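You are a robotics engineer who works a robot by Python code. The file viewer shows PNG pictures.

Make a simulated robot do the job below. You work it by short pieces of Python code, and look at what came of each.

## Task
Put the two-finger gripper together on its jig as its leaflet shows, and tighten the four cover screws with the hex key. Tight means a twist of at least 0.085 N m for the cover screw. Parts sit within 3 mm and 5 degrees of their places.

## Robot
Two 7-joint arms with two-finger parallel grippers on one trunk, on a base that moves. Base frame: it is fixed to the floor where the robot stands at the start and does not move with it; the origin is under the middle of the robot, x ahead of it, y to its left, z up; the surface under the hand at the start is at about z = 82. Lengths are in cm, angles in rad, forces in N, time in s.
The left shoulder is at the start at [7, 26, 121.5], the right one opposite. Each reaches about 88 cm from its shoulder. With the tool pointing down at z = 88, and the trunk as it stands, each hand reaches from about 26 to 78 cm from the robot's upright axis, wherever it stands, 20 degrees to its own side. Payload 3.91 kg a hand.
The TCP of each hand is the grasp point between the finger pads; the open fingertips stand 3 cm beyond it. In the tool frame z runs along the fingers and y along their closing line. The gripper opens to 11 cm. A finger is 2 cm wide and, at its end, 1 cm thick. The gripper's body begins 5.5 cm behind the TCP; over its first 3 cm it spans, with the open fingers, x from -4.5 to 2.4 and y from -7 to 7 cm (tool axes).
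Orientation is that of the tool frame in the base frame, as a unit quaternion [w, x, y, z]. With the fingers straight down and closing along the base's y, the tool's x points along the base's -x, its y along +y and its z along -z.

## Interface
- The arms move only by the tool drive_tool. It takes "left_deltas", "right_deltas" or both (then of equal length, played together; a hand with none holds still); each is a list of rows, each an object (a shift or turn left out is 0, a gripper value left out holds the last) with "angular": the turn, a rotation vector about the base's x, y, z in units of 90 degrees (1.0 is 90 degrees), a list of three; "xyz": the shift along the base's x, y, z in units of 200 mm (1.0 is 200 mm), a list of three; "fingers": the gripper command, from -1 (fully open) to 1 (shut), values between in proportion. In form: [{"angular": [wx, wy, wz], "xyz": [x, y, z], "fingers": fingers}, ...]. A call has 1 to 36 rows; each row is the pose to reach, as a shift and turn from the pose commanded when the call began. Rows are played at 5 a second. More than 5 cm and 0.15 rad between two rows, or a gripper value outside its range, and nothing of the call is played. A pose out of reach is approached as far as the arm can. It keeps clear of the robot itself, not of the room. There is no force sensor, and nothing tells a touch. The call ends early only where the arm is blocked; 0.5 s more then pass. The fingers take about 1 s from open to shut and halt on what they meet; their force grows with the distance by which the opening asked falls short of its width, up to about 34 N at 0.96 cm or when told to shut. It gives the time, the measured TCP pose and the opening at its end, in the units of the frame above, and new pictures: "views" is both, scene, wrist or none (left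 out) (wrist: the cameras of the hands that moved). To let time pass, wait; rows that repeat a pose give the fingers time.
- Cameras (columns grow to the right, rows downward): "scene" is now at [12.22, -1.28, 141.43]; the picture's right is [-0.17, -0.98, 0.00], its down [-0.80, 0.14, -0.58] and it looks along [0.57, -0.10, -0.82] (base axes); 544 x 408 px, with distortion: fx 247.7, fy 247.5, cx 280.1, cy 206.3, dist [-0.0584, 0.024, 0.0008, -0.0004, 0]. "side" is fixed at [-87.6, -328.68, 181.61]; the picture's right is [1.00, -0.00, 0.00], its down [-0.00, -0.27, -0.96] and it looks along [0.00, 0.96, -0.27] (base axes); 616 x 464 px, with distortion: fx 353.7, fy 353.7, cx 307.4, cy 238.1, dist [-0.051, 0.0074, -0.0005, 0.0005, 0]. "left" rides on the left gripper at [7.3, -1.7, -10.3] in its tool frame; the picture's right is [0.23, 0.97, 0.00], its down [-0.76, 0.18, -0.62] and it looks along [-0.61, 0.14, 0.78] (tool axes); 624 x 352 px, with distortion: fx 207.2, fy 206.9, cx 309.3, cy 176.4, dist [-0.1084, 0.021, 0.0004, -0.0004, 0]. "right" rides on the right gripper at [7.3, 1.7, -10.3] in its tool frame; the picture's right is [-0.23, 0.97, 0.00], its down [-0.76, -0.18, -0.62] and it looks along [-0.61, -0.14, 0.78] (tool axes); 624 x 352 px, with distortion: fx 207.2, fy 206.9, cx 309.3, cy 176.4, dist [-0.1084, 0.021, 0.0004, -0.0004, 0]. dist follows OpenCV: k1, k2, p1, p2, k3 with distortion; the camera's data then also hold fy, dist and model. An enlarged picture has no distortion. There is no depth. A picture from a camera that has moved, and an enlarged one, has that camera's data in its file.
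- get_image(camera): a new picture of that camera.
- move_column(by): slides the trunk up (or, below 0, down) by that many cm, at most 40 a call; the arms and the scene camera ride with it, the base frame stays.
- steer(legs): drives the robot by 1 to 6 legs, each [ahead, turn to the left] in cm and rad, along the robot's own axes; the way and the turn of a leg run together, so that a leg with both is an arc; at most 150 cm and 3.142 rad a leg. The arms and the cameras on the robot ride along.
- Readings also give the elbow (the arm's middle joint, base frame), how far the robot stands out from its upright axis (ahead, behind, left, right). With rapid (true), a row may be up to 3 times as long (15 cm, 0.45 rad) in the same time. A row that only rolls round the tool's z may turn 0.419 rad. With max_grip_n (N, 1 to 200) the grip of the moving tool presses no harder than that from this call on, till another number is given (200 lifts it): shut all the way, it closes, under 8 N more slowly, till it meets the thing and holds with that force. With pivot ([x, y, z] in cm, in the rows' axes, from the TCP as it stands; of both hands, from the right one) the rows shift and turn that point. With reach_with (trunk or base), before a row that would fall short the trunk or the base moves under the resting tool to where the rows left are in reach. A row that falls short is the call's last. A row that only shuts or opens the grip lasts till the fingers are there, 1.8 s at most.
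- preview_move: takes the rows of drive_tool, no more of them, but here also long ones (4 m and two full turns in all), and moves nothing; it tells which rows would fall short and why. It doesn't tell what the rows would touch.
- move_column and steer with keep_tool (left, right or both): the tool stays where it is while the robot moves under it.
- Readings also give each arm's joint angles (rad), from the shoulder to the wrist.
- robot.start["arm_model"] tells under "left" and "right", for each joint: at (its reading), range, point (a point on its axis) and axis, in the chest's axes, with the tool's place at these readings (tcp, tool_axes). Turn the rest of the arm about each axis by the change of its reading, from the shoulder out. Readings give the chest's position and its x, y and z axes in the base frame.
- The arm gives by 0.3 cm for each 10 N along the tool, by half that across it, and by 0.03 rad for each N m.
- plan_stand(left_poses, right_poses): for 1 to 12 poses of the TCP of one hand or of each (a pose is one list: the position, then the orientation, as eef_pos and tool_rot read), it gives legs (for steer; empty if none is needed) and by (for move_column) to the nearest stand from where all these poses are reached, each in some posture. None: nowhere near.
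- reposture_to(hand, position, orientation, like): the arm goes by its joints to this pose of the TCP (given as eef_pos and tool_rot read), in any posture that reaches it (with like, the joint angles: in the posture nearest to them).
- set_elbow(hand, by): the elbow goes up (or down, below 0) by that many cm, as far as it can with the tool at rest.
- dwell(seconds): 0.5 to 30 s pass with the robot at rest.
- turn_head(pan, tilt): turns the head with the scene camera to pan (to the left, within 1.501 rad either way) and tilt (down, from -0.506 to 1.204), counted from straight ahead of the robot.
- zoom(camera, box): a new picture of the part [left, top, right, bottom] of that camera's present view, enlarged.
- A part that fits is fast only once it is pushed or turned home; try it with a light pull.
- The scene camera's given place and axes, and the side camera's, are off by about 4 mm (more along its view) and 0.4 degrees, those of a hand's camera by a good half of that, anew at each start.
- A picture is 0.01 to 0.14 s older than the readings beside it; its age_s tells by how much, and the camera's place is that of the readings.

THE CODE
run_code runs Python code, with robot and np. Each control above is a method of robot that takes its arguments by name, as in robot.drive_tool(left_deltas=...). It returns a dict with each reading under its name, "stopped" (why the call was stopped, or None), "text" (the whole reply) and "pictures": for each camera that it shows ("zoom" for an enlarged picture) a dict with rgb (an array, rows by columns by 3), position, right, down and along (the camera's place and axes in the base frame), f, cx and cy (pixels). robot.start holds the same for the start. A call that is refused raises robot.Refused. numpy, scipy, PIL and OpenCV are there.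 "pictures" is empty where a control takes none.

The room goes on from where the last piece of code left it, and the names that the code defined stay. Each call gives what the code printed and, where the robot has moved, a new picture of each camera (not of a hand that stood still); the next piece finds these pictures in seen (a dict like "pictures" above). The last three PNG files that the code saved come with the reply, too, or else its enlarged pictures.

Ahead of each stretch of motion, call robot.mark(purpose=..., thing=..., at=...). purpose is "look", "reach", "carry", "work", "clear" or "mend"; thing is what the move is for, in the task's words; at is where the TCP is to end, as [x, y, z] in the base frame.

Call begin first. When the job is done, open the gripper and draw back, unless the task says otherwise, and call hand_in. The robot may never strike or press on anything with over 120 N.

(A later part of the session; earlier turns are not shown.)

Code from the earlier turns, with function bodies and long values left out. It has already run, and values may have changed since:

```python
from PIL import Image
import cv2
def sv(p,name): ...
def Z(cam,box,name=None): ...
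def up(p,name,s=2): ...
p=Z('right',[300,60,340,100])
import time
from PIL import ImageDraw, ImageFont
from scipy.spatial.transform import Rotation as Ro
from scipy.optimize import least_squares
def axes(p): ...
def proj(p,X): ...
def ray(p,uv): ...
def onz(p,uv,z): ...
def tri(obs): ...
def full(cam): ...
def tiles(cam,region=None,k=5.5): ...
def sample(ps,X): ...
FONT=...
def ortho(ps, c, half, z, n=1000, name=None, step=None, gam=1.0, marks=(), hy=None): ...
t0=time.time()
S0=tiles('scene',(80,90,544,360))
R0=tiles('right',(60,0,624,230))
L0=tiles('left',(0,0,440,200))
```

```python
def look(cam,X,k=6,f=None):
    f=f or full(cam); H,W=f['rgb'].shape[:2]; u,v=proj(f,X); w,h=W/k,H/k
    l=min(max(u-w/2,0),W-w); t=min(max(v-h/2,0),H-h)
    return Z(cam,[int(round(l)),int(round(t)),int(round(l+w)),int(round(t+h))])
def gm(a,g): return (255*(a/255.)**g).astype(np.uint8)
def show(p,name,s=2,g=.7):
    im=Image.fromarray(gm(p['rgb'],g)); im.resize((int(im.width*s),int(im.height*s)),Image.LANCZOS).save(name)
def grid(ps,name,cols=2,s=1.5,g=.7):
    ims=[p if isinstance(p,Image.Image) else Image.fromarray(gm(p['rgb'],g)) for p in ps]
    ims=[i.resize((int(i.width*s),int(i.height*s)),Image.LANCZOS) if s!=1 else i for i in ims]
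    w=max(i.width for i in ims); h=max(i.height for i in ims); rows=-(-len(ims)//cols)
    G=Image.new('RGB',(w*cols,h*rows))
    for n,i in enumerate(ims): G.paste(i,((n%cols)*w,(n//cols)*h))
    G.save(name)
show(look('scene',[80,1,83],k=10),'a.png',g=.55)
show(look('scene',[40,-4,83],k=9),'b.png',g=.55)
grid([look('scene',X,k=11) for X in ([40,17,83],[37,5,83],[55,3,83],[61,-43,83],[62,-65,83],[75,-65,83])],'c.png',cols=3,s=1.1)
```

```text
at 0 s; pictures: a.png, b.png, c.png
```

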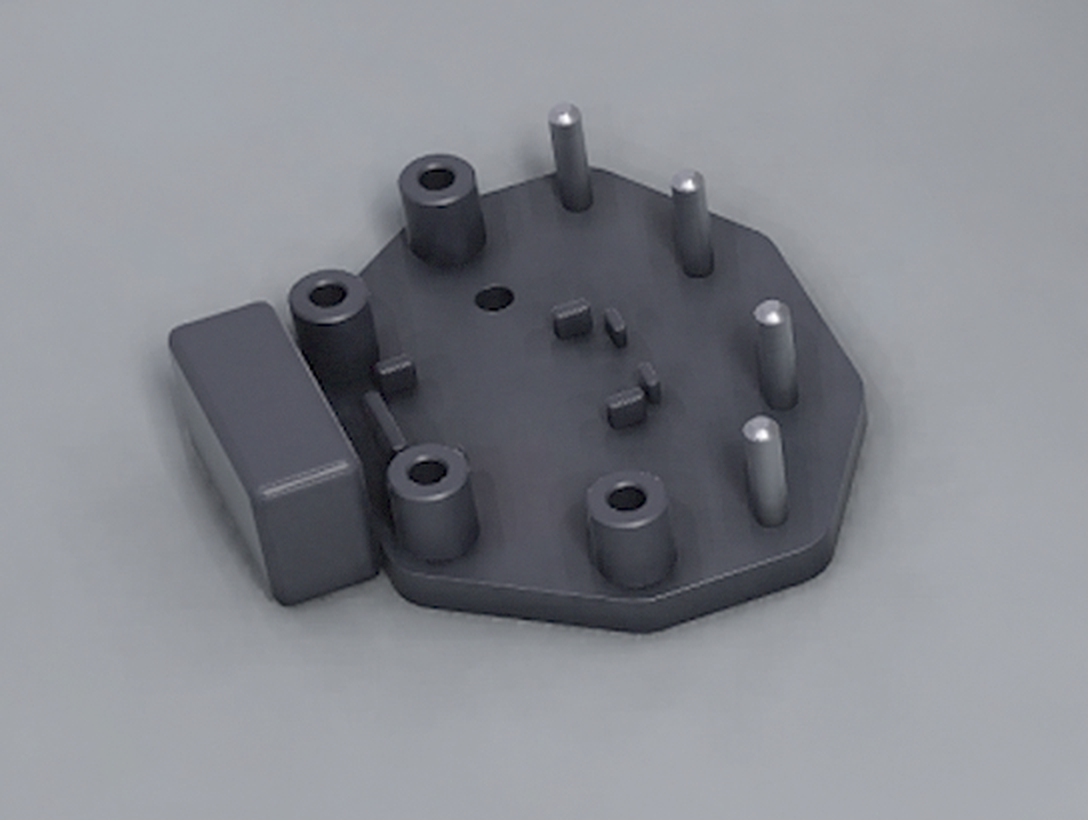

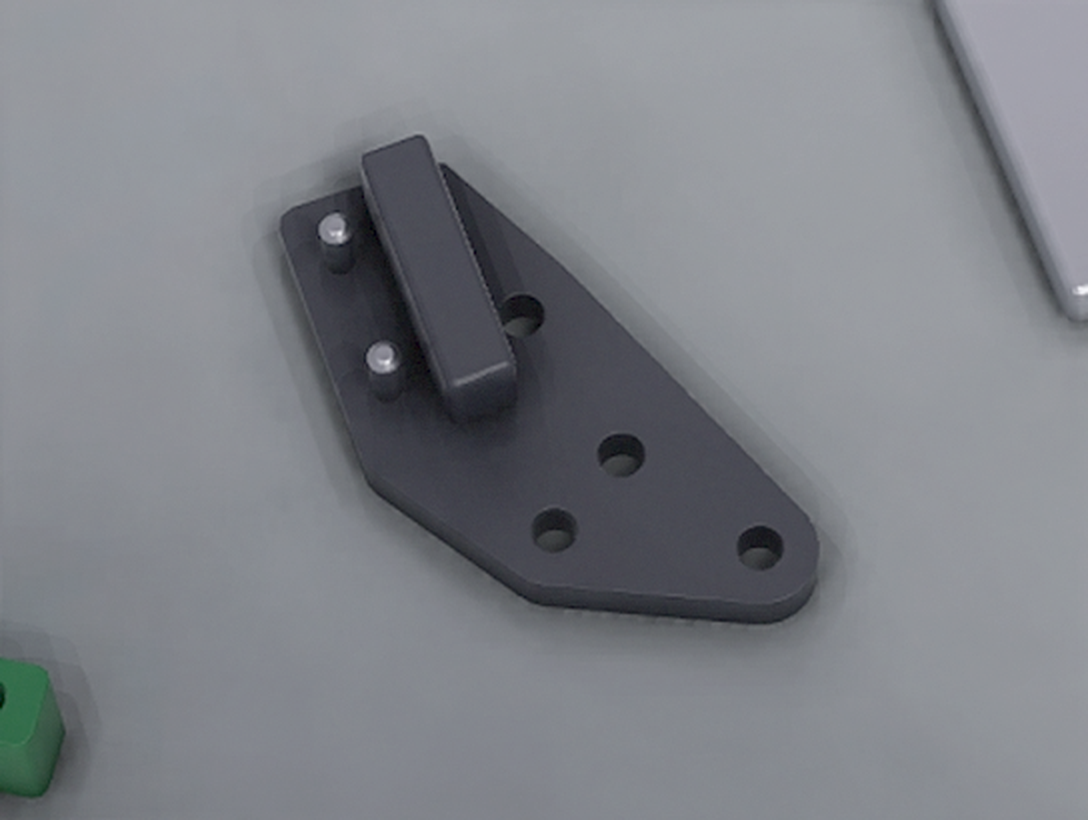

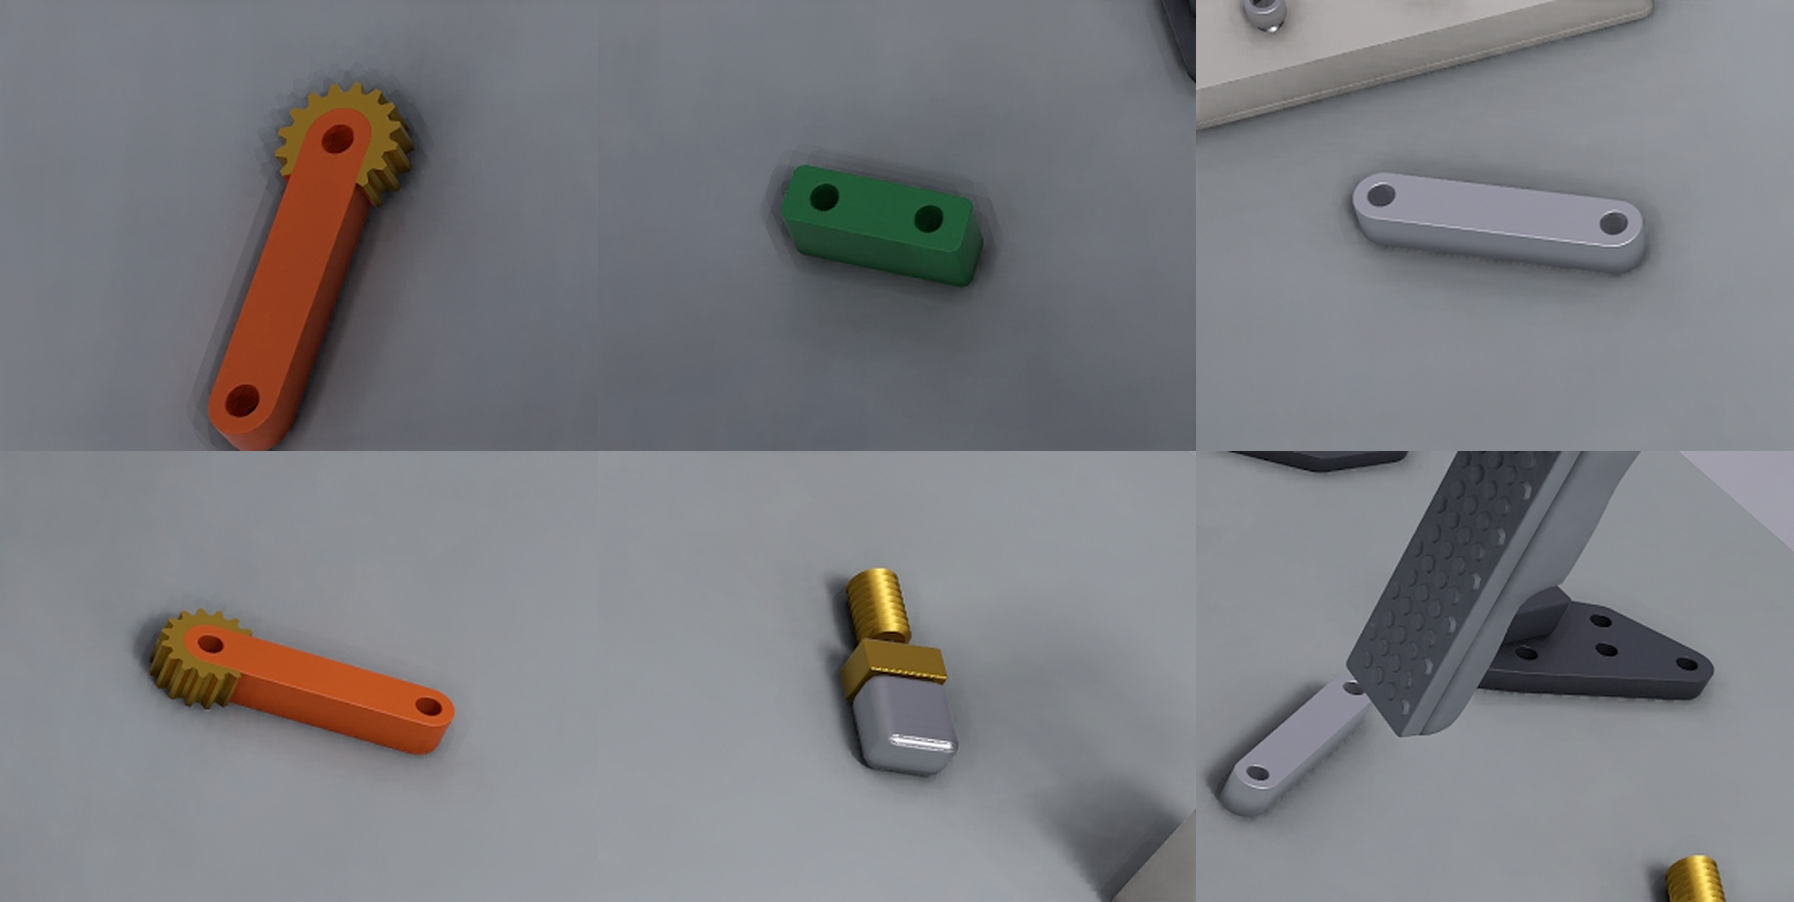

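```python
grid([Z('scene',b) for b in ([288,89,318,112],[314,84,344,107],[340,82,370,105],[361,50,391,73])],'a.png',cols=2,s=1.6,g=.9)
grid([Z('scene',b) for b in ([300,80,316,92],[328,76,344,88],[386,44,402,56],[327,48,343,60],[302,108,318,120],[352,46,372,61])],'b.png',cols=3,s=1.1,g=.9)
grid([look('scene',[55,3,83],k=16),look('right',[55,3,83],k=12),look('left',[55,3,83],k=10),look('scene',[73,-58,83],k=16)],'c.png',cols=2,s=1.4)
```

```text
at 0 s; pictures: a.png, b.png, c.png
```

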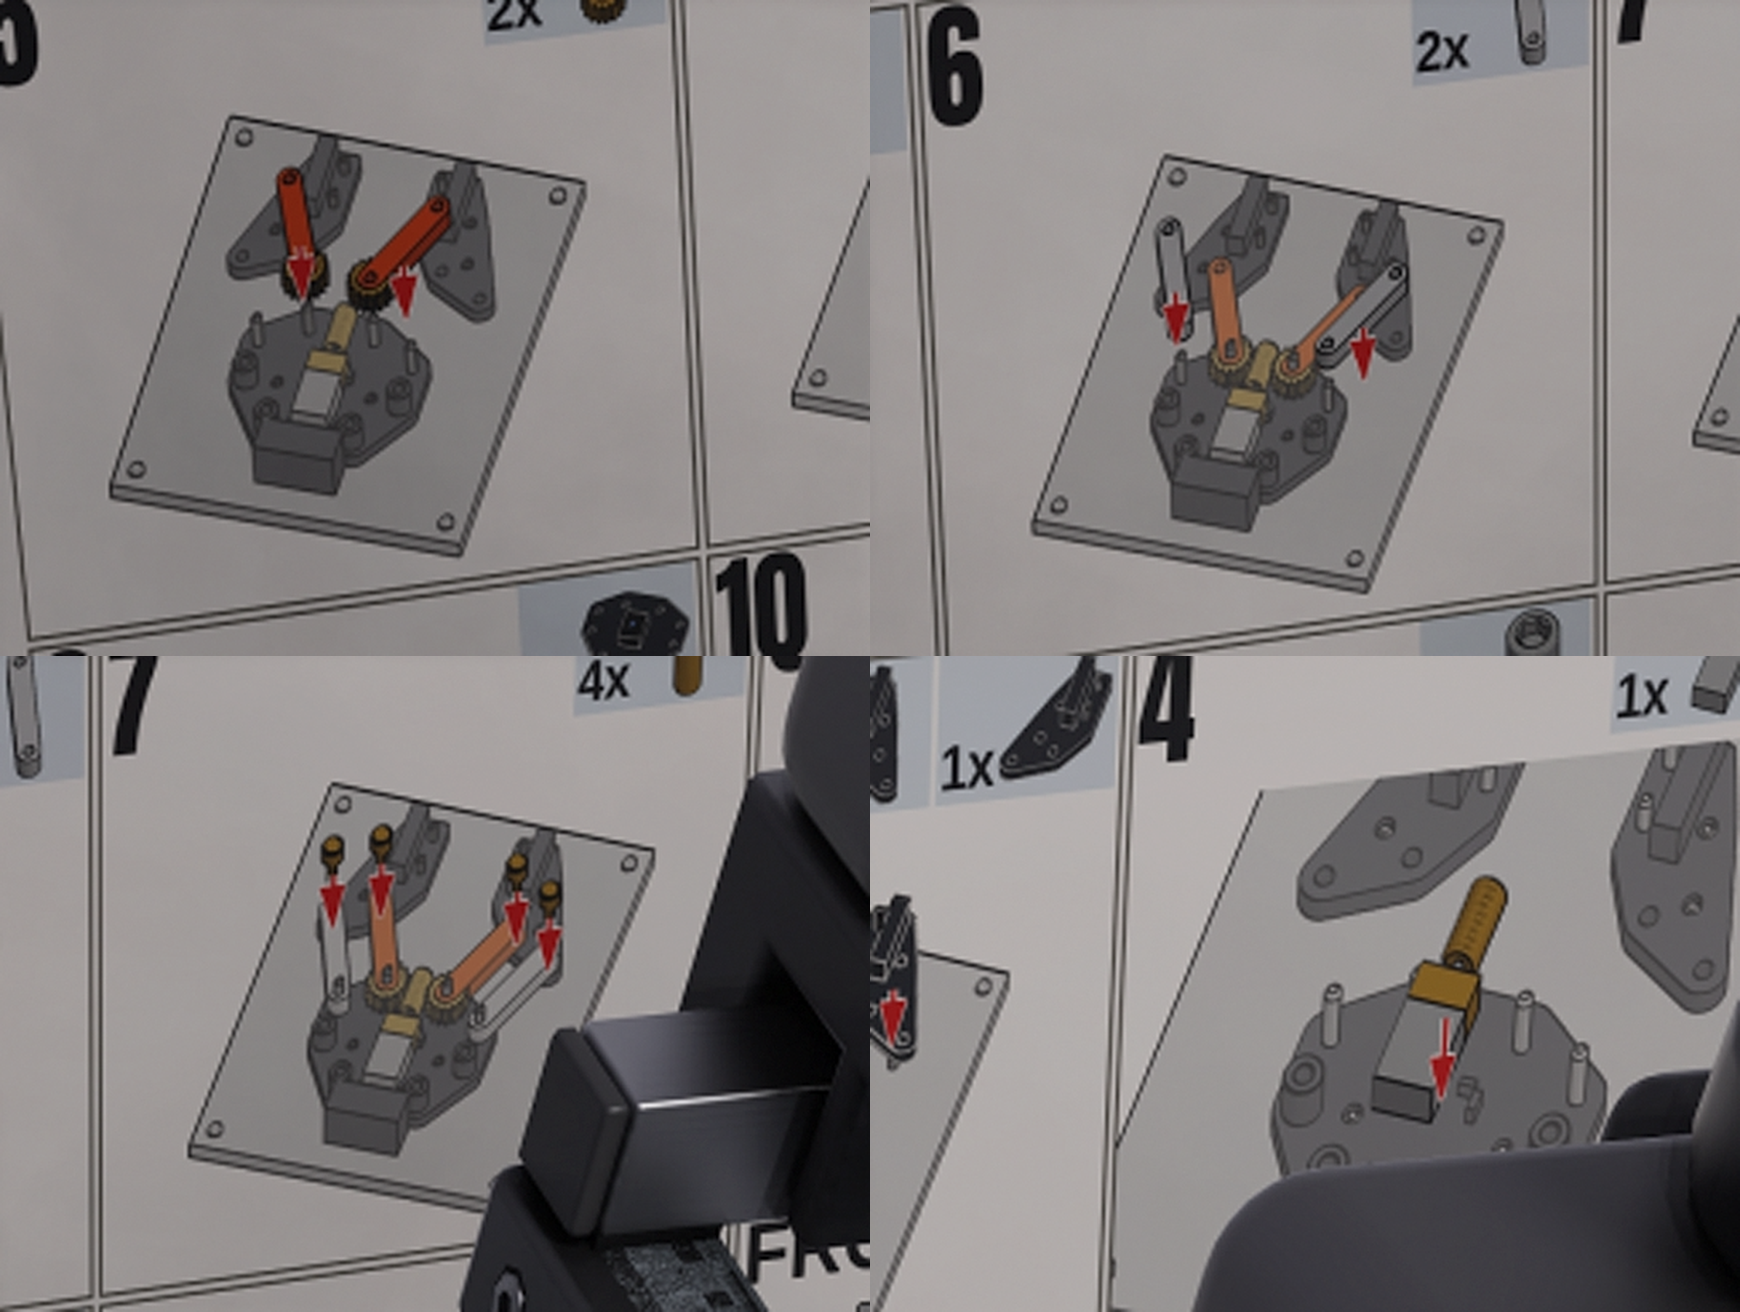

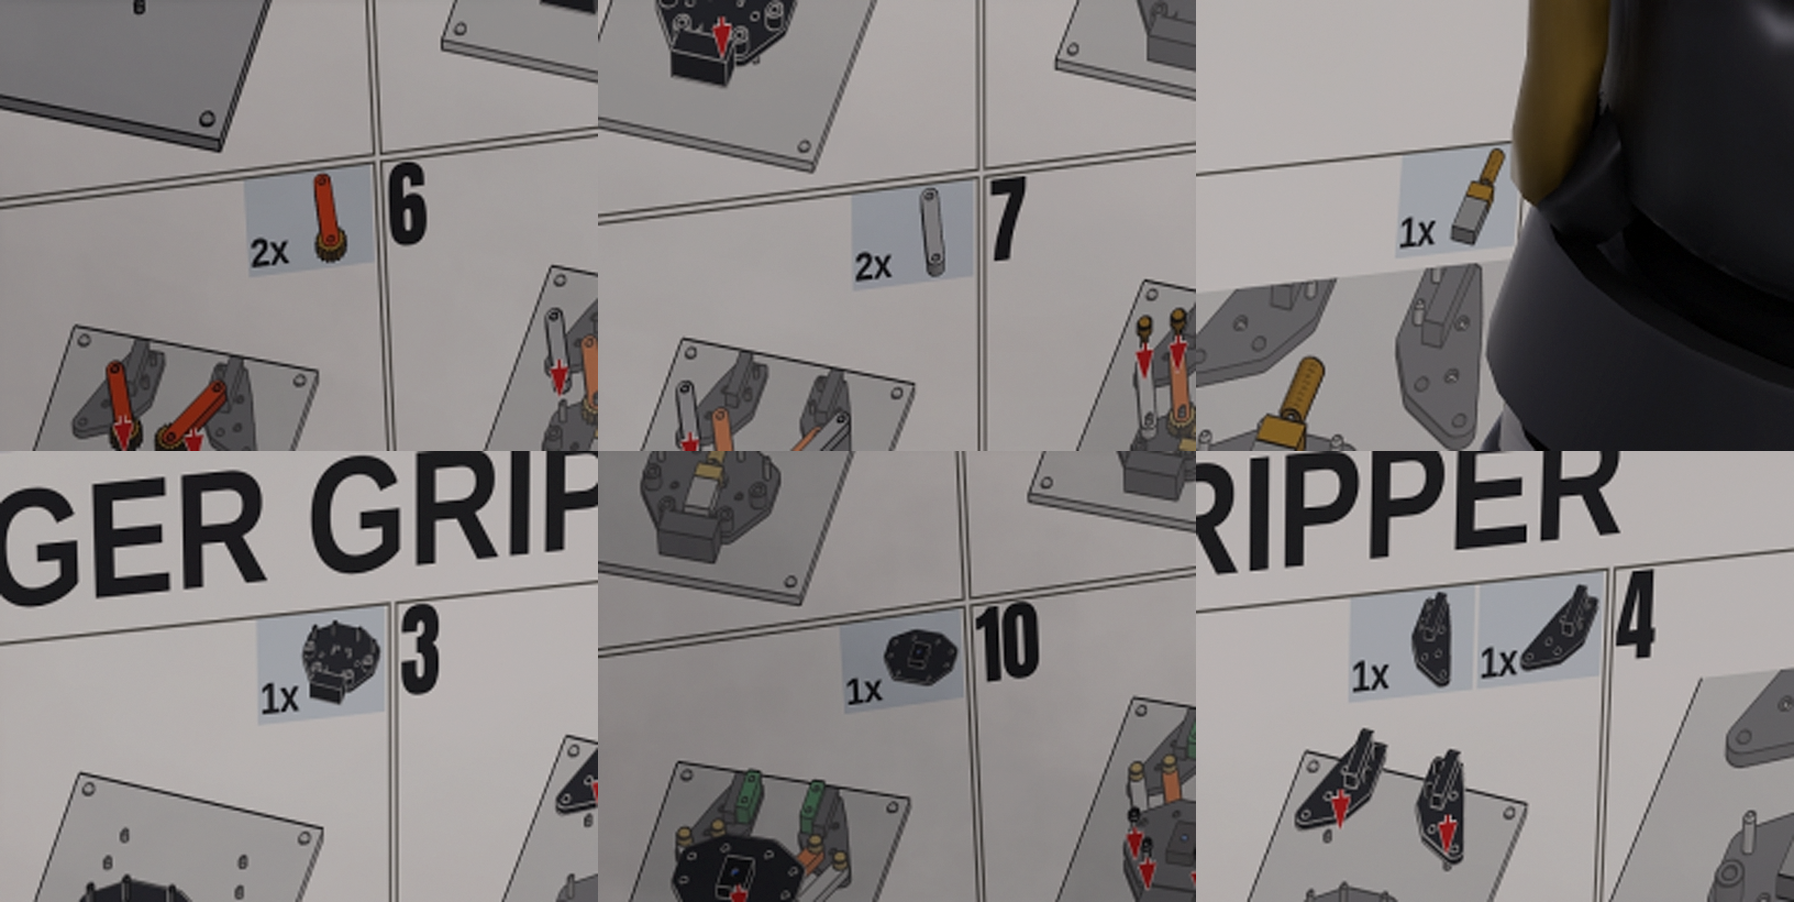

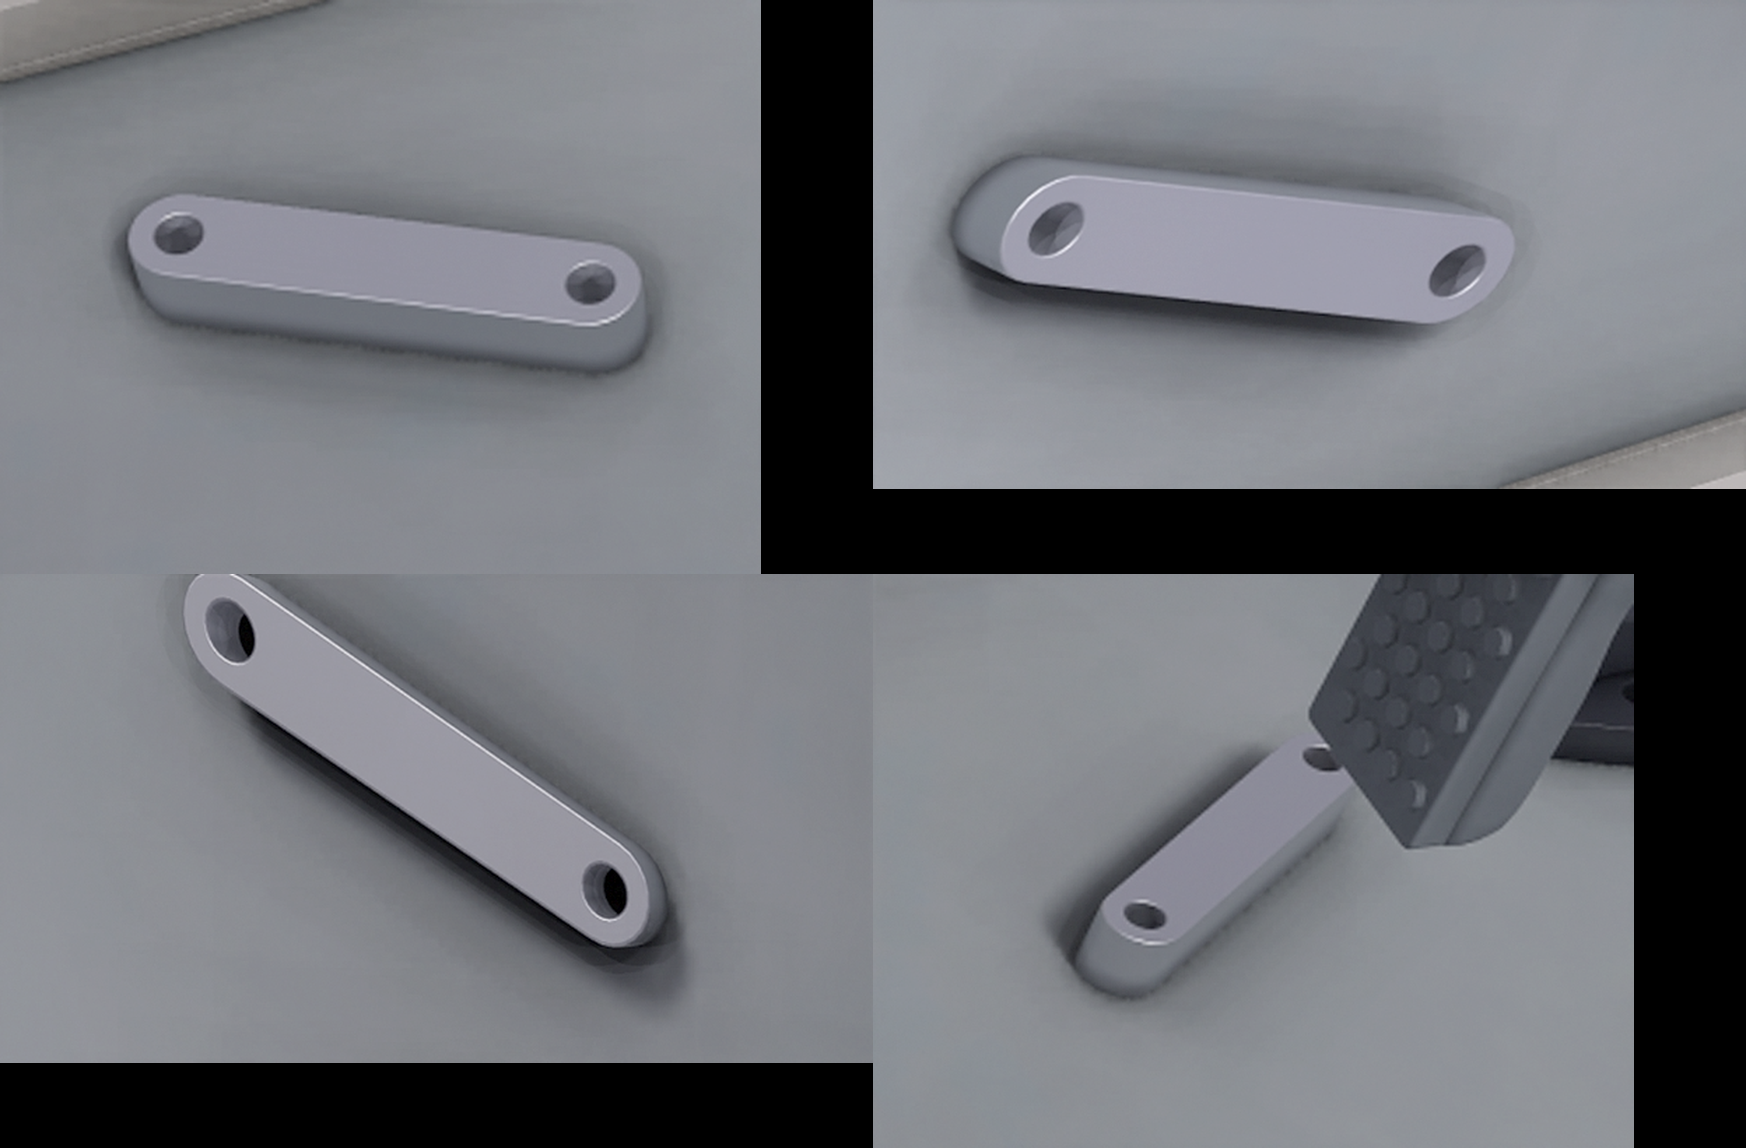

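```python
ortho(S0,(78,-55),26,82,n=1100,name='a.png',step=5,gam=.7)
show(Z('side',[350,160,570,380]),'b.png',s=2.2,g=.8)
show(Z('scene',[90,280,420,408]),'c.png',s=2.2,g=.7)
```

```text
at 0 s; pictures: a.png, b.png, c.png
```

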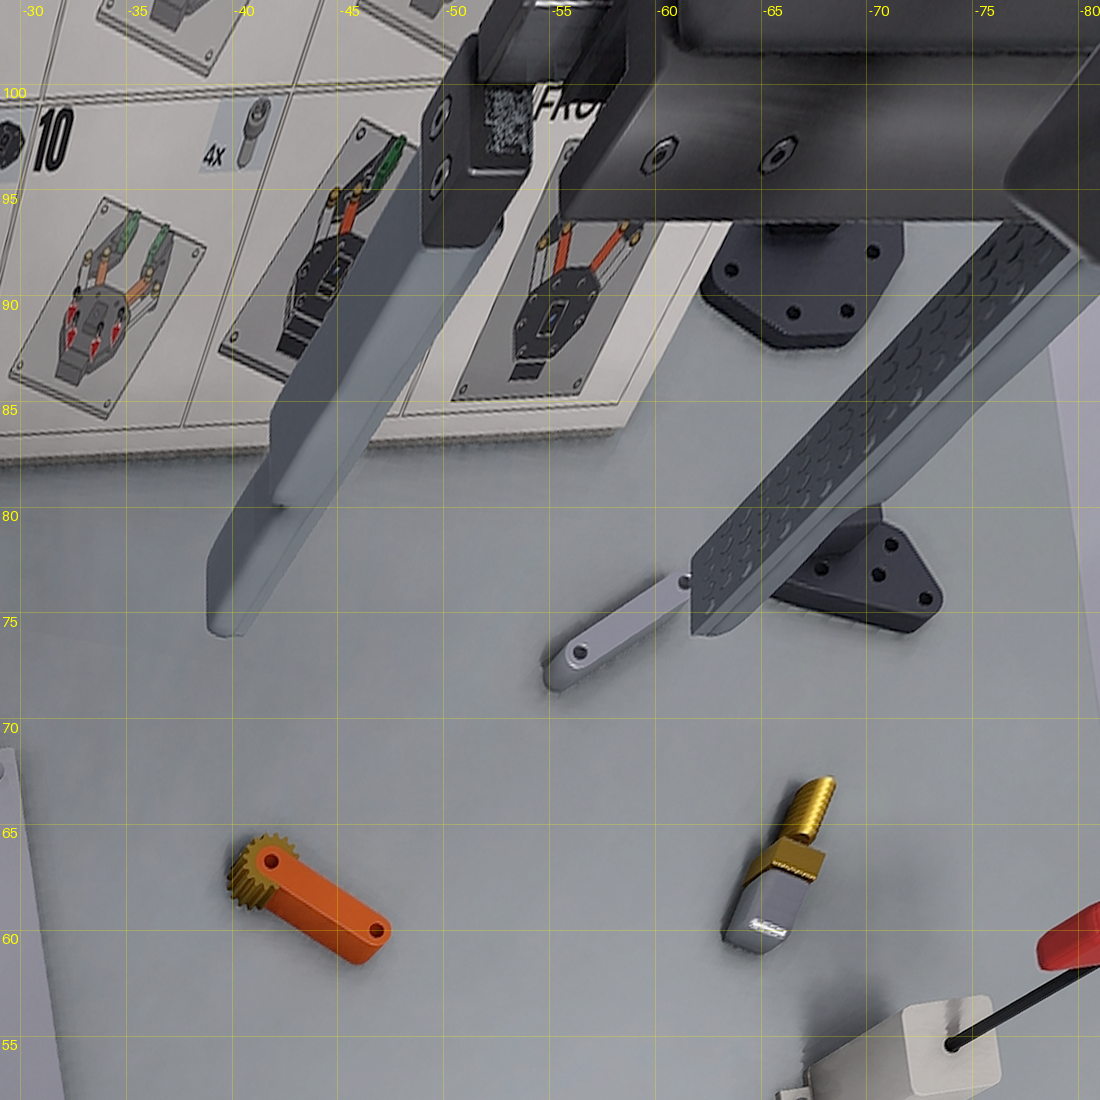

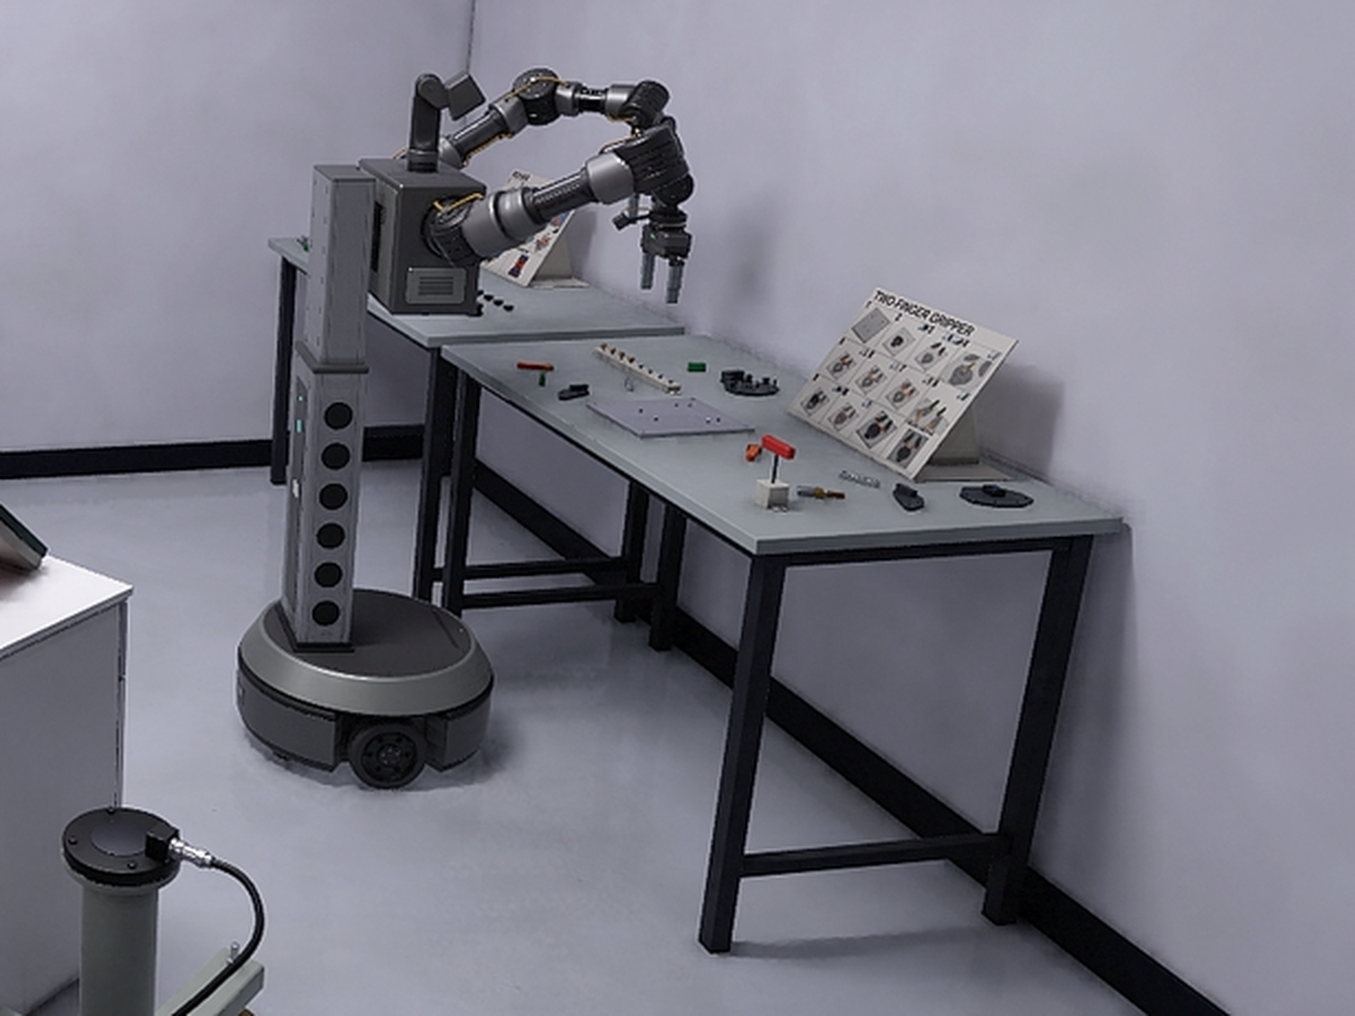

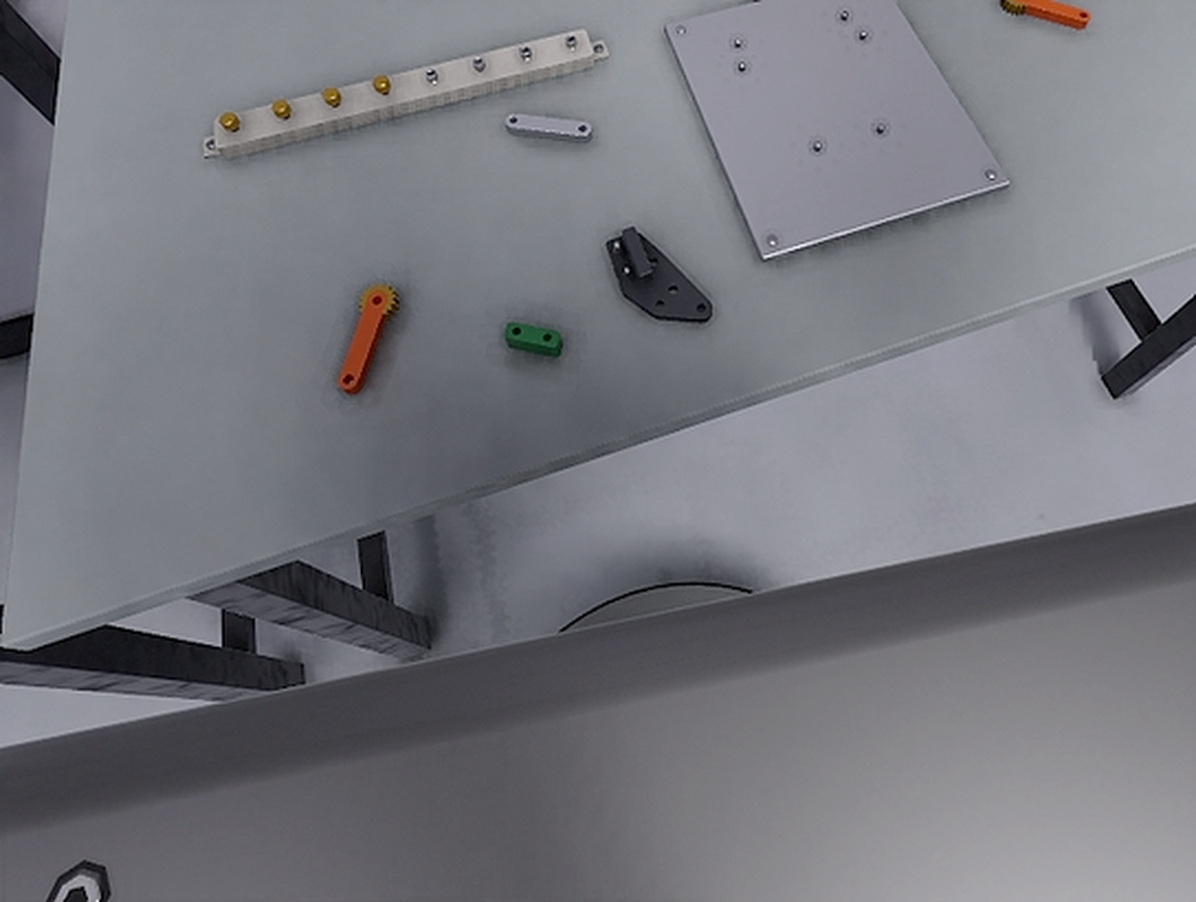

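```python
AM=robot.start['arm_model']
def fk(h,q,jac=False):
    m=AM[h]; R=np.eye(3); t=np.zeros(3); P=[];A=[]
    for i in range(7):
        a=np.array(m['axis'][i]); a=a/np.linalg.norm(a); p=np.array(m['point'][i])
        P.append(R@p+t); A.append(R@a)
        Ri=Ro.from_rotvec(a*(q[i]-m['at'][i])).as_matrix()
        t=R@(p-Ri@p)+t; R=R@Ri
    pos=R@np.array(m['tcp'])+t; Rt=R@np.array(m['tool_axes']).T
    if jac:
        J=np.array([np.r_[np.cross(A[i],pos-P[i]),A[i]] for i in range(7)]).T
        return pos,Rt,J,np.array(P)
    return pos,Rt
RD=np.diag([-1.,1,-1])
def Rz(d): return Ro.from_euler('z',d,degrees=True).as_matrix()
def Rpsi(d): return Rz(d)@RD
def quat(R):
    q=Ro.from_matrix(R).as_quat(); return [q[3],q[0],q[1],q[2]]
def q2R(q): return Ro.from_quat([q[1],q[2],q[3],q[0]]).as_matrix()
def ik(h,pos,R,q0,it=60):
    rg=np.array(AM[h]['range']); q=np.array(q0,float)
    def f(q):
        p,Rt=fk(h,q); return np.r_[p-pos,20*Ro.from_matrix(Rt@R.T).as_rotvec(),0.02*(q-q0)]
    def J(q):
        j=fk(h,q,True)[2].copy(); j[3:]*=20; return np.r_[j,0.02*np.eye(7)]
    s=least_squares(f,np.clip(q,rg[:,0]+.011,rg[:,1]-.011),J,bounds=(rg[:,0]+.01,rg[:,1]-.01),max_nfev=it)
    return s.x,np.linalg.norm(s.fun[:6])
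r=robot.preview_move(left_deltas=[{'xyz':[0.5,-0.6,-1.3],'angular':[0,0,-0.9]},{'xyz':[-0.5,-1.9,-1.3],'angular':[0,0,0.1]}])
print({k:v for k,v in r.items() if k!='pictures'})
print(robot.plan_stand(right_poses=[[91,-66,87]+quat(Rpsi(-30)),[50,-21,88]+quat(Rpsi(8)),[52,-69,95]+quat(Rpsi(0))],left_poses=[[79,6,86]+quat(Rpsi(-81)),[59,28,88]+quat(Rpsi(0)),[44,-22,87]+quat(Rpsi(8))]))
```

```text
{'stopped': None, 'text': 'left hand would fall short: row 1, 2 (row 1: joint 3 at its end (1 is at the shoulder); short by 3.8 cm and 0.175 rad; no clear posture reaches the last pose from here; it does with the tool turned by [-0.262, -0.035, 0.0] rad about the base axes; with reach_with the robot looks for a place from which the rows are in reach)', 'left hand would fall short': 'row 1, 2 (row 1: joint 3 at its end (1 is at the shoulder); short by 3.8 cm and 0.175 rad; no clear posture reaches the last pose from here; it does with the tool turned by [-0.262, -0.035, 0.0] rad about the base axes; with reach_with the robot looks for a place from which the rows are in reach)'}
{'stopped': None, 'text': 'legs: [[0.0, -0.785], [42.43, 0.0], [0.0, 0.785]]\nby: 20.0', 'legs': [[0.0, -0.785], [42.43, 0.0], [0.0, 0.785]], 'by': 20.0, 'pictures': {}}
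at 0 s; pictures: scene, side
```

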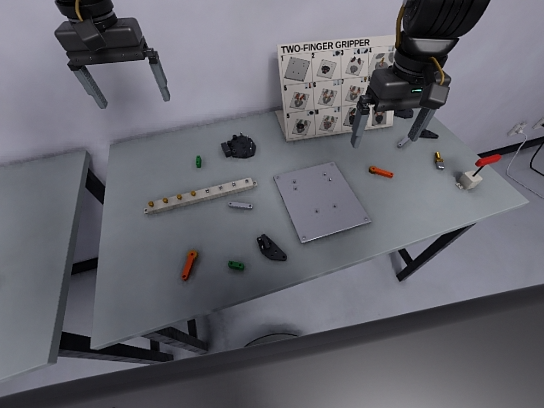

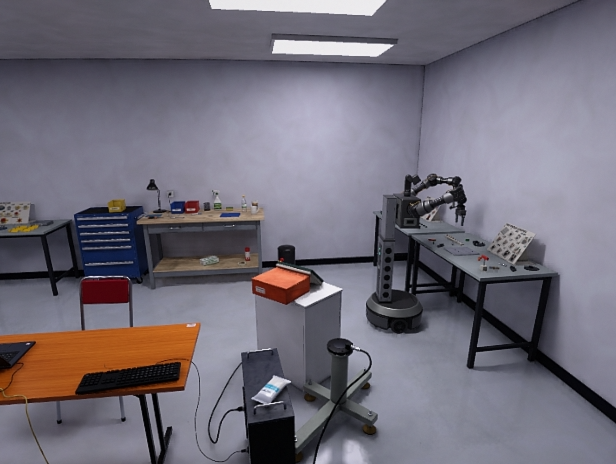

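```python
def fk_batch(h,Q):
    m=AM[h]; N=len(Q); R=np.tile(np.eye(3),(N,1,1)); t=np.zeros((N,3)); P=[];A=[]
    for i in range(7):
        a=np.array(m['axis'][i]); a=a/np.linalg.norm(a); p=np.array(m['point'][i])
        P.append(R@p+t); A.append(R@a)
        K=np.array([[0,-a[2],a[1]],[a[2],0,-a[0]],[-a[1],a[0],0]]); th=(Q[:,i]-m['at'][i])[:,None,None]
        Ri=np.eye(3)+np.sin(th)*K+(1-np.cos(th))*(K@K)
        t=np.einsum('nij,nj->ni',R,p-Ri@p)+t; R=R@Ri
    return R@np.array(m['tcp'])+t, R@np.array(m['tool_axes']).T, np.stack(P,1), np.stack(A,1)
def ik_down(h,T,Q,mar=0.03,it=40):
    rg=np.array(AM[h]['range']); lo,hi=rg[:,0]+mar,rg[:,1]-mar; Q=np.clip(Q.copy(),lo,hi)
    for k in range(it):
        p,R,P,A=fk_batch(h,Q); z=R[:,:,2]
        e=np.c_[T-p,25*(np.array([0,0,-1.])-z)]
        J=np.concatenate([np.cross(A,p[:,None]-P),25*np.cross(A,z[:,None])],2).transpose(0,2,1)
        g=np.einsum('nij,ni->nj',J,e); lock=((Q<=lo+1e-6)&(g<0))|((Q>=hi-1e-6)&(g>0))
        for rep in range(2):
            Jm=J*(~lock)[:,None,:]
            dq=np.einsum('nij,ni->nj',Jm,np.linalg.solve(Jm@Jm.transpose(0,2,1)+2.0*np.eye(6),e[...,None])[...,0])
            lock|=((Q<=lo+1e-6)&(dq<0))|((Q>=hi-1e-6)&(dq>0))
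        dq*=np.minimum(1,0.3/np.maximum(np.abs(dq).max(1),1e-9))[:,None]
        Q=np.clip(Q+dq,lo,hi)
    p,R,P,A=fk_batch(h,Q)
    err=np.linalg.norm(np.c_[T-p,25*(np.array([0,0,-1.])-R[:,:,2])],axis=1)
    psi=np.degrees(np.arctan2(-R[:,1,0],-R[:,0,0]))
    return Q,err,psi,P
xs=np.arange(75,9,-5); ys=np.arange(65,-31,-5)
for zr in (-15,-25,-35,-45,-55):
    T=np.array([[x,y,zr] for x in xs for y in ys],float)
    Q,err,psi,P=ik_down('left',T,np.tile(AM['left']['at'],(len(T),1)),it=80)
    c=(psi-np.degrees(Q[:,6])+270)%360-270
    print('z',zr,' (yaw at j7=0)'); print('    '+''.join('%5d'%y for y in ys))
    for i,x in enumerate(xs):
        print('%3d '%x+''.join(('%5d'%c[i*len(ys)+j] if err[i*len(ys)+j]<.1 else '    .') for j in range(len(ys))))
```

```text
z -15  (yaw at j7=0)
       65   60   55   50   45   40   35   30   25   20   15   10    5    0   -5  -10  -15  -20  -25  -30
 75     .    .    .    .    .    .    .    .    .    .    .    .    .    .    .    .    .    .    .    .
 70     .    .    .    .    .    .    .    .    .    .    .    .    .    .    .    .    .    .    .    .
 65     .    .    .    . -100 -109 -117 -124 -129 -138 -141 -142 -141 -153    .    .    .    .    .    .
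 60     .    .  -91 -103 -113 -122 -129 -136 -142 -146 -154 -156 -158 -157 -154    .    .    .    .    .
 55     .  -91 -103 -113 -122 -131 -139 -146 -152 -158 -162 -168 -170 -170 -169    .    .    .    .    .
 50   -86  -98 -109 -120 -129 -139 -147 -155 -162 -168 -173 -177 -181 -182 -181 -179    .    .    .    .
 45     .    . -115 -125 -136 -146 -155 -164 -172 -179 -184 -188 -190 -193 -192 -191    .    .    .    .
 40     .    .    . -129 -141 -152 -163 -174 -183 -190 -196 -200 -202 -203 -203 -201    .    .    .    .
 35     .    .    .    . -145 -158 -171    .    . -196 -209 -212 -214 -214 -214 -212    .    .    .    .
 30     .    .    .    .    .    .    .    .    .    .    .    . -227 -226 -224 -222    .    .    .    .
 25     .    .    .    .    .    .    .    .    .    .    .    .    . -239 -236 -232    .    .    .    .
 20     .    .    .    .    .    .    .    .    .    .    .    .    . -251 -247    .    .    .    .    .
 15     .    .    .    .    .    .    .    .    .    .    .    .    .    .    .    .    .    .    .    .
 10   -83    .    .    .    .    .    .    .    .    .    .    .    .    .    .    .    .    .    .    .
z -25  (yaw at j7=0)
       65   60   55   50   45   40   35   30   25   20   15   10    5    0   -5  -10  -15  -20  -25  -30
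 75     .    .    .    .    .    .    .    .    .    .    .    .    .    .    .    .    .    .    .    .
 70     .    .    .    .    .    . -110 -111 -116 -128 -133    .    .    .    .    .    .    .    .    .
 65     .    .    .  -89 -100 -109 -117 -124 -129 -142 -145 -147 -147 -147    .    .    .    .    .    .
 60     .  -80  -92 -105 -114 -122 -129 -136 -141 -146 -156 -159 -161 -161 -159    .    .    .    .    .
 55   -78  -92 -103 -113 -122 -130 -138 -146 -152 -157 -161 -170 -172 -173 -172    .    .    .    .    .
 50   -87  -98 -109 -120 -129 -138 -147 -155 -162 -168 -172 -175 -182 -183 -183 -182    .    .    .    .
 45   -93 -104 -114 -125 -135 -145 -155 -164 -172 -178 -183 -187 -190 -193 -193 -192    .    .    .    .
 40   -95 -106 -118 -129 -140 -152 -163 -173 -182 -190 -195 -199 -202 -204 -203 -202    .    .    .    .
 35     .    .    . -132 -145 -158 -171    .    . -199 -208 -212 -213 -214 -214 -212    .    .    .    .
 30     .    .    .    . -148    .    .    .    .    .    .    . -227 -226 -224 -222    .    .    .    .
 25     .    .    .    .    .    .    .    .    .    .    .    .    . -239 -235    .    .    .    .    .
 20   -93 -104    .    .    .    .    .    .    .    .    .    .    . -251    .    .    .    .    .    .
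 15   -88 -100    .    .    .    .    .    .    .    .    .    .    .    .    .    .    .    .    .    .
 10   -83  -93 -105    .    .    .    .    .    .    .    .    .    .    .    .    .    .    .    .    .
z -35  (yaw at j7=0)
       65   60   55   50   45   40   35   30   25   20   15   10    5    0   -5  -10  -15  -20  -25  -30
 75     .    .    .    .    .    .    .    .    .    .    .    .    .    .    .    .    .    .    .    .
 70     .    .    .    .    .    . -120 -120 -123 -132    .    .    .    .    .    .    .    .    .    .
 65     .    .    .  -97  -97 -107 -114 -120 -125 -141 -144 -146 -146    .    .    .    .    .    .    .
 60     .  -89  -86  -97 -106 -115 -122 -129 -135 -139 -155 -157 -159 -159    .    .    .    .    .    .
 55   -74  -88  -99 -108 -117 -125 -133 -140 -146 -151 -155 -167 -169 -170 -170    .    .    .    .    .
 50   -82  -93 -103 -116 -125 -133 -141 -149 -156 -161 -166 -169 -179 -180 -180 -179    .    .    .    .
 45   -90 -100 -110 -120 -129 -139 -149 -157 -165 -172 -177 -180 -186 -189 -190 -189    .    .    .    .
 40   -92 -102 -113 -124 -135 -145 -156 -166 -175 -183 -188 -192 -195 -199 -199 -198    .    .    .    .
 35   -94 -104 -115 -126 -138 -150 -163 -175 -186 -195 -201 -205 -207 -208 -209 -208    .    .    .    .
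 30   -93 -104 -115 -127 -140 -155 -168    .    .    . -215 -219 -220 -220 -218 -214    .    .    .    .
 25   -89 -101 -113 -127 -141    .    .    .    .    .    . -227 -234 -232 -229    .    .    .    .    .
 20   -86  -98 -110 -124    .    .    .    .    .    .    .    .    . -245    .    .    .    .    .    .
 15   -82  -93 -105 -119    .    .    .    .    .    .    .    .    .    .    .    .    .    .    .    .
 10   -76  -86  -97 -102    .    .    .    .    .    .    .    .    .    .    .    .    .    .    .    .
z -45  (yaw at j7=0)
       65   60   55   50   45   40   35   30   25   20   15   10    5    0   -5  -10  -15  -20  -25  -30
 75     .    .    .    .    .    .    .    .    .    .    .    .    .    .    .    .    .    .    .    .
 70     .    .    .    .    .    .    .    .    .    .    .    .    .    .    .    .    .    .    .    .
 65     .    .    .    . -111 -101  -94 -102 -117 -136 -138 -140    .    .    .    .    .    .    .    .
 60     .    .  -94  -87  -99 -107 -114 -120 -125 -129 -149 -152 -153 -151    .    .    .    .    .    .
 55   -98  -79  -84  -95 -104 -112 -120 -127 -132 -137 -145 -161 -163 -164 -162    .    .    .    .    .
 50   -71  -85  -96 -105 -113 -122 -129 -137 -143 -149 -153 -156 -172 -173 -173 -155    .    .    .    .
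 45   -79  -89  -99 -108 -117 -126 -135 -144 -153 -159 -164 -167 -173 -182 -182 -181    .    .    .    .
 40   -83  -93 -102 -112 -123 -133 -143 -152 -161 -168 -174 -178 -184 -191 -191 -190    .    .    .    .
 35   -83  -93 -104 -114 -126 -136 -148 -160 -170 -179 -186 -191 -195 -197 -200 -197    .    .    .    .
 30   -83  -93 -104 -114 -127 -140 -153 -167 -180 -190 -198 -203 -206 -206 -207 -203    .    .    .    .
 25   -93  -96 -102 -114 -126 -140 -157 -175 -192 -205 -213 -217 -218 -218 -217    .    .    .    .    .
 20   -74  -99  -96 -109 -122 -138 -160 -179    . -221 -231 -233 -232 -230 -225    .    .    .    .    .
 15   -70  -80 -101 -102 -115 -131    .    .    .    .    . -252 -247    .    .    .    .    .    .    .
 10   -64  -73  -82  -92 -105 -116    .    .    .    .    .    .    .    .    .    .    .    .    .    .
z -55  (yaw at j7=0)
       65   60   55   50   45   40   35   30   25   20   15   10    5    0   -5  -10  -15  -20  -25  -30
 75     .    .    .    .    .    .    .    .    .    .    .    .    .    .    .    .    .    .    .    .
 70     .    .    .    .    .    .    .    .    .    .    .    .    .    .    .    .    .    .    .    .
 65     .    .    .    .    .    .    .    .    .    .    .    .    .    .    .    .    .    .    .    .
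 60     .    .    .    . -109  -92  -87  -95 -110 -113 -139 -140    .    .    .    .    .    .    .    .
 55     .    .  -94  -79  -90  -99 -106 -112 -117 -121 -123 -151 -152 -151    .    .    .    .    .    .
 50  -109  -68  -74  -85  -94 -102 -109 -115 -128 -132 -136 -138 -161 -162 -160  -74    .    .    .    .
 45   -38  -67  -79  -89  -97 -111 -118 -125 -131 -137 -146 -149 -151 -171 -170 -140    .    .    .    .
 40   -59  -72  -82  -91 -105 -113 -121 -133 -140 -147 -152 -156 -162 -174 -179 -172    .    .    .    .
 35   -64  -75  -84  -93 -106 -114 -127 -136 -145 -156 -162 -167 -177 -182 -187 -182 -112    .    .    .
 30   -59  -69  -84  -93 -106 -115 -128 -141 -152 -162 -170 -178 -186 -188 -191 -188 -144    .    .    .
 25   -59  -68  -77  -90 -103 -116 -129 -142 -156 -171 -182 -189 -193 -197 -200 -193    .    .    .    .
 20   -52  -66  -73  -86  -95 -112 -125 -143 -162 -180 -193 -201 -203 -207 -206 -198    .  -94    .    .
 15   -49  -61  -67  -74  -86  -99 -115 -135 -163 -191 -208 -215 -216 -217 -214    .    . -111    .    .
 10   -44  -54  -59  -65  -74  -84  -97 -113 -160 -215 -229 -231 -231 -227    .    . -149 -120    .    .
at 0 s; pictures: none, as the robot has not moved
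```

```python
from scipy import ndimage as ndi
gx=np.arange(14,76,1.5); gy=np.arange(-20,70,1.5); gz=np.arange(-54,-13,4.)
MAP={}
t0=time.time()
for zr in gz:
    T=np.array([[x,y,zr] for x in gx for y in gy],float)
    Q,err,psi,P=ik_down('left',T,np.tile(AM['left']['at'],(len(T),1)),it=60)
    ok=(err<.1).reshape(len(gx),len(gy))
    MAP[zr]=1.5*(ndi.distance_transform_edt(ok)-ndi.distance_transform_edt(~ok))-np.where(ok,.75,-.75)
print(time.time()-t0)
from scipy.interpolate import RegularGridInterpolator as RGI
MG=RGI((gz,gx,gy),np.array([MAP[z] for z in gz]),bounds_error=False,fill_value=-20)
TG={'L housing':(79,6,85.6),'L fingA':(41.8,-2.3,86),'L orange':(39,17,85.3),'L grey':(54.5,2.5,85.3),'L pin':(58.6,28,88),'L padN':(37,5.4,86),'L padF':(75,15,86),
'L pHous':(44.5,-22,86.5),'L pFingA':(62.5,-23.2,87),'L pGreyR':(55,-26.5,87),'L pScrew':(48,-25.5,89),
'R fingB':(77,-65,86),'R motor':(60.5,-64.5,85.3),'R orange':(60,-43,85.3),'R grey':(73,-57,85.3),'R cover':(91,-66,86),'R key':(51.5,-69,96),
'R pFingB':(61,-16,87),'R pGreyL':(54,-15,87),'R pKey':(46,-19,99)}
def margins(st,names=None):
    x0,y0,th,cz=st; out={}
    for k in (names or TG):
        X=TG[k]; d=Rz(-th)@np.array([X[0]-x0,X[1]-y0,0]); y=d[1] if k[0]=='L' else -d[1]
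        out[k]=float(min(MG([X[2]-cz,d[0],y])[0],MG([X[2]+6-cz,d[0],y])[0]))
    return out
from scipy.optimize import differential_evolution
for ex in ([],['R cover'],['R cover','L padF','L housing']):
    nm=[k for k in TG if k not in ex]
    s=differential_evolution(lambda s:-min(margins(s,nm).values()),[(0,24),(-40,-15),(-10,30),(112,136)],seed=1,maxiter=30,popsize=10,polish=False)
    print(ex,s.x,-s.fun); print({k:round(v,1) for k,v in margins(s.x).items()})
```

```text
12.50377106666565
[] [ 21.293 -25.412  14.729 135.957] 1.443558194314356
{'L housing': 1.6, 'L fingA': 5.5, 'L orange': 9.7, 'L grey': 19.1, 'L pin': 14.8, 'L padN': 1.4, 'L padF': 3.6, 'L pHous': 3.3, 'L pFingA': 4.7, 'L pGreyR': 2.9, 'L pScrew': 1.9, 'R fingB': 14.7, 'R motor': 17.1, 'R orange': 12.7, 'R grey': 20.2, 'R cover': 1.5, 'R key': 1.4, 'R pFingB': 13.2, 'R pGreyL': 10.7, 'R pKey': 4.4}
['R cover'] [ 18.494 -28.798   6.244 135.996] 1.666916494042876
{'L housing': 1.7, 'L fingA': 4.5, 'L orange': 12.3, 'L grey': 19.0, 'L pin': 13.8, 'L padN': 1.7, 'L padF': 4.7, 'L pHous': 9.5, 'L pFingA': 10.8, 'L pGreyR': 11.6, 'L pScrew': 9.3, 'R fingB': 9.8, 'R motor': 20.3, 'R orange': 19.7, 'R grey': 14.4, 'R cover': -3.8, 'R key': 1.9, 'R pFingB': 3.8, 'R pGreyL': 3.4, 'R pKey': 2.2}
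['R cover', 'L padF', 'L housing'] [ 14.548 -26.718   8.563 135.95 ] 5.292489027262907
{'L housing': -3.0, 'L fingA': 9.2, 'L orange': 13.7, 'L grey': 21.6, 'L pin': 10.9, 'L padN': 5.4, 'L padF': -0.2, 'L pHous': 10.5, 'L pFingA': 5.3, 'L pGreyR': 7.2, 'L pScrew': 8.2, 'R fingB': 6.1, 'R motor': 22.0, 'R orange': 22.2, 'R grey': 11.0, 'R cover': -6.8, 'R key': 5.3, 'R pFingB': 5.6, 'R pGreyL': 7.0, 'R pKey': 7.4}
at 0 s; pictures: none, as the robot has not moved
```

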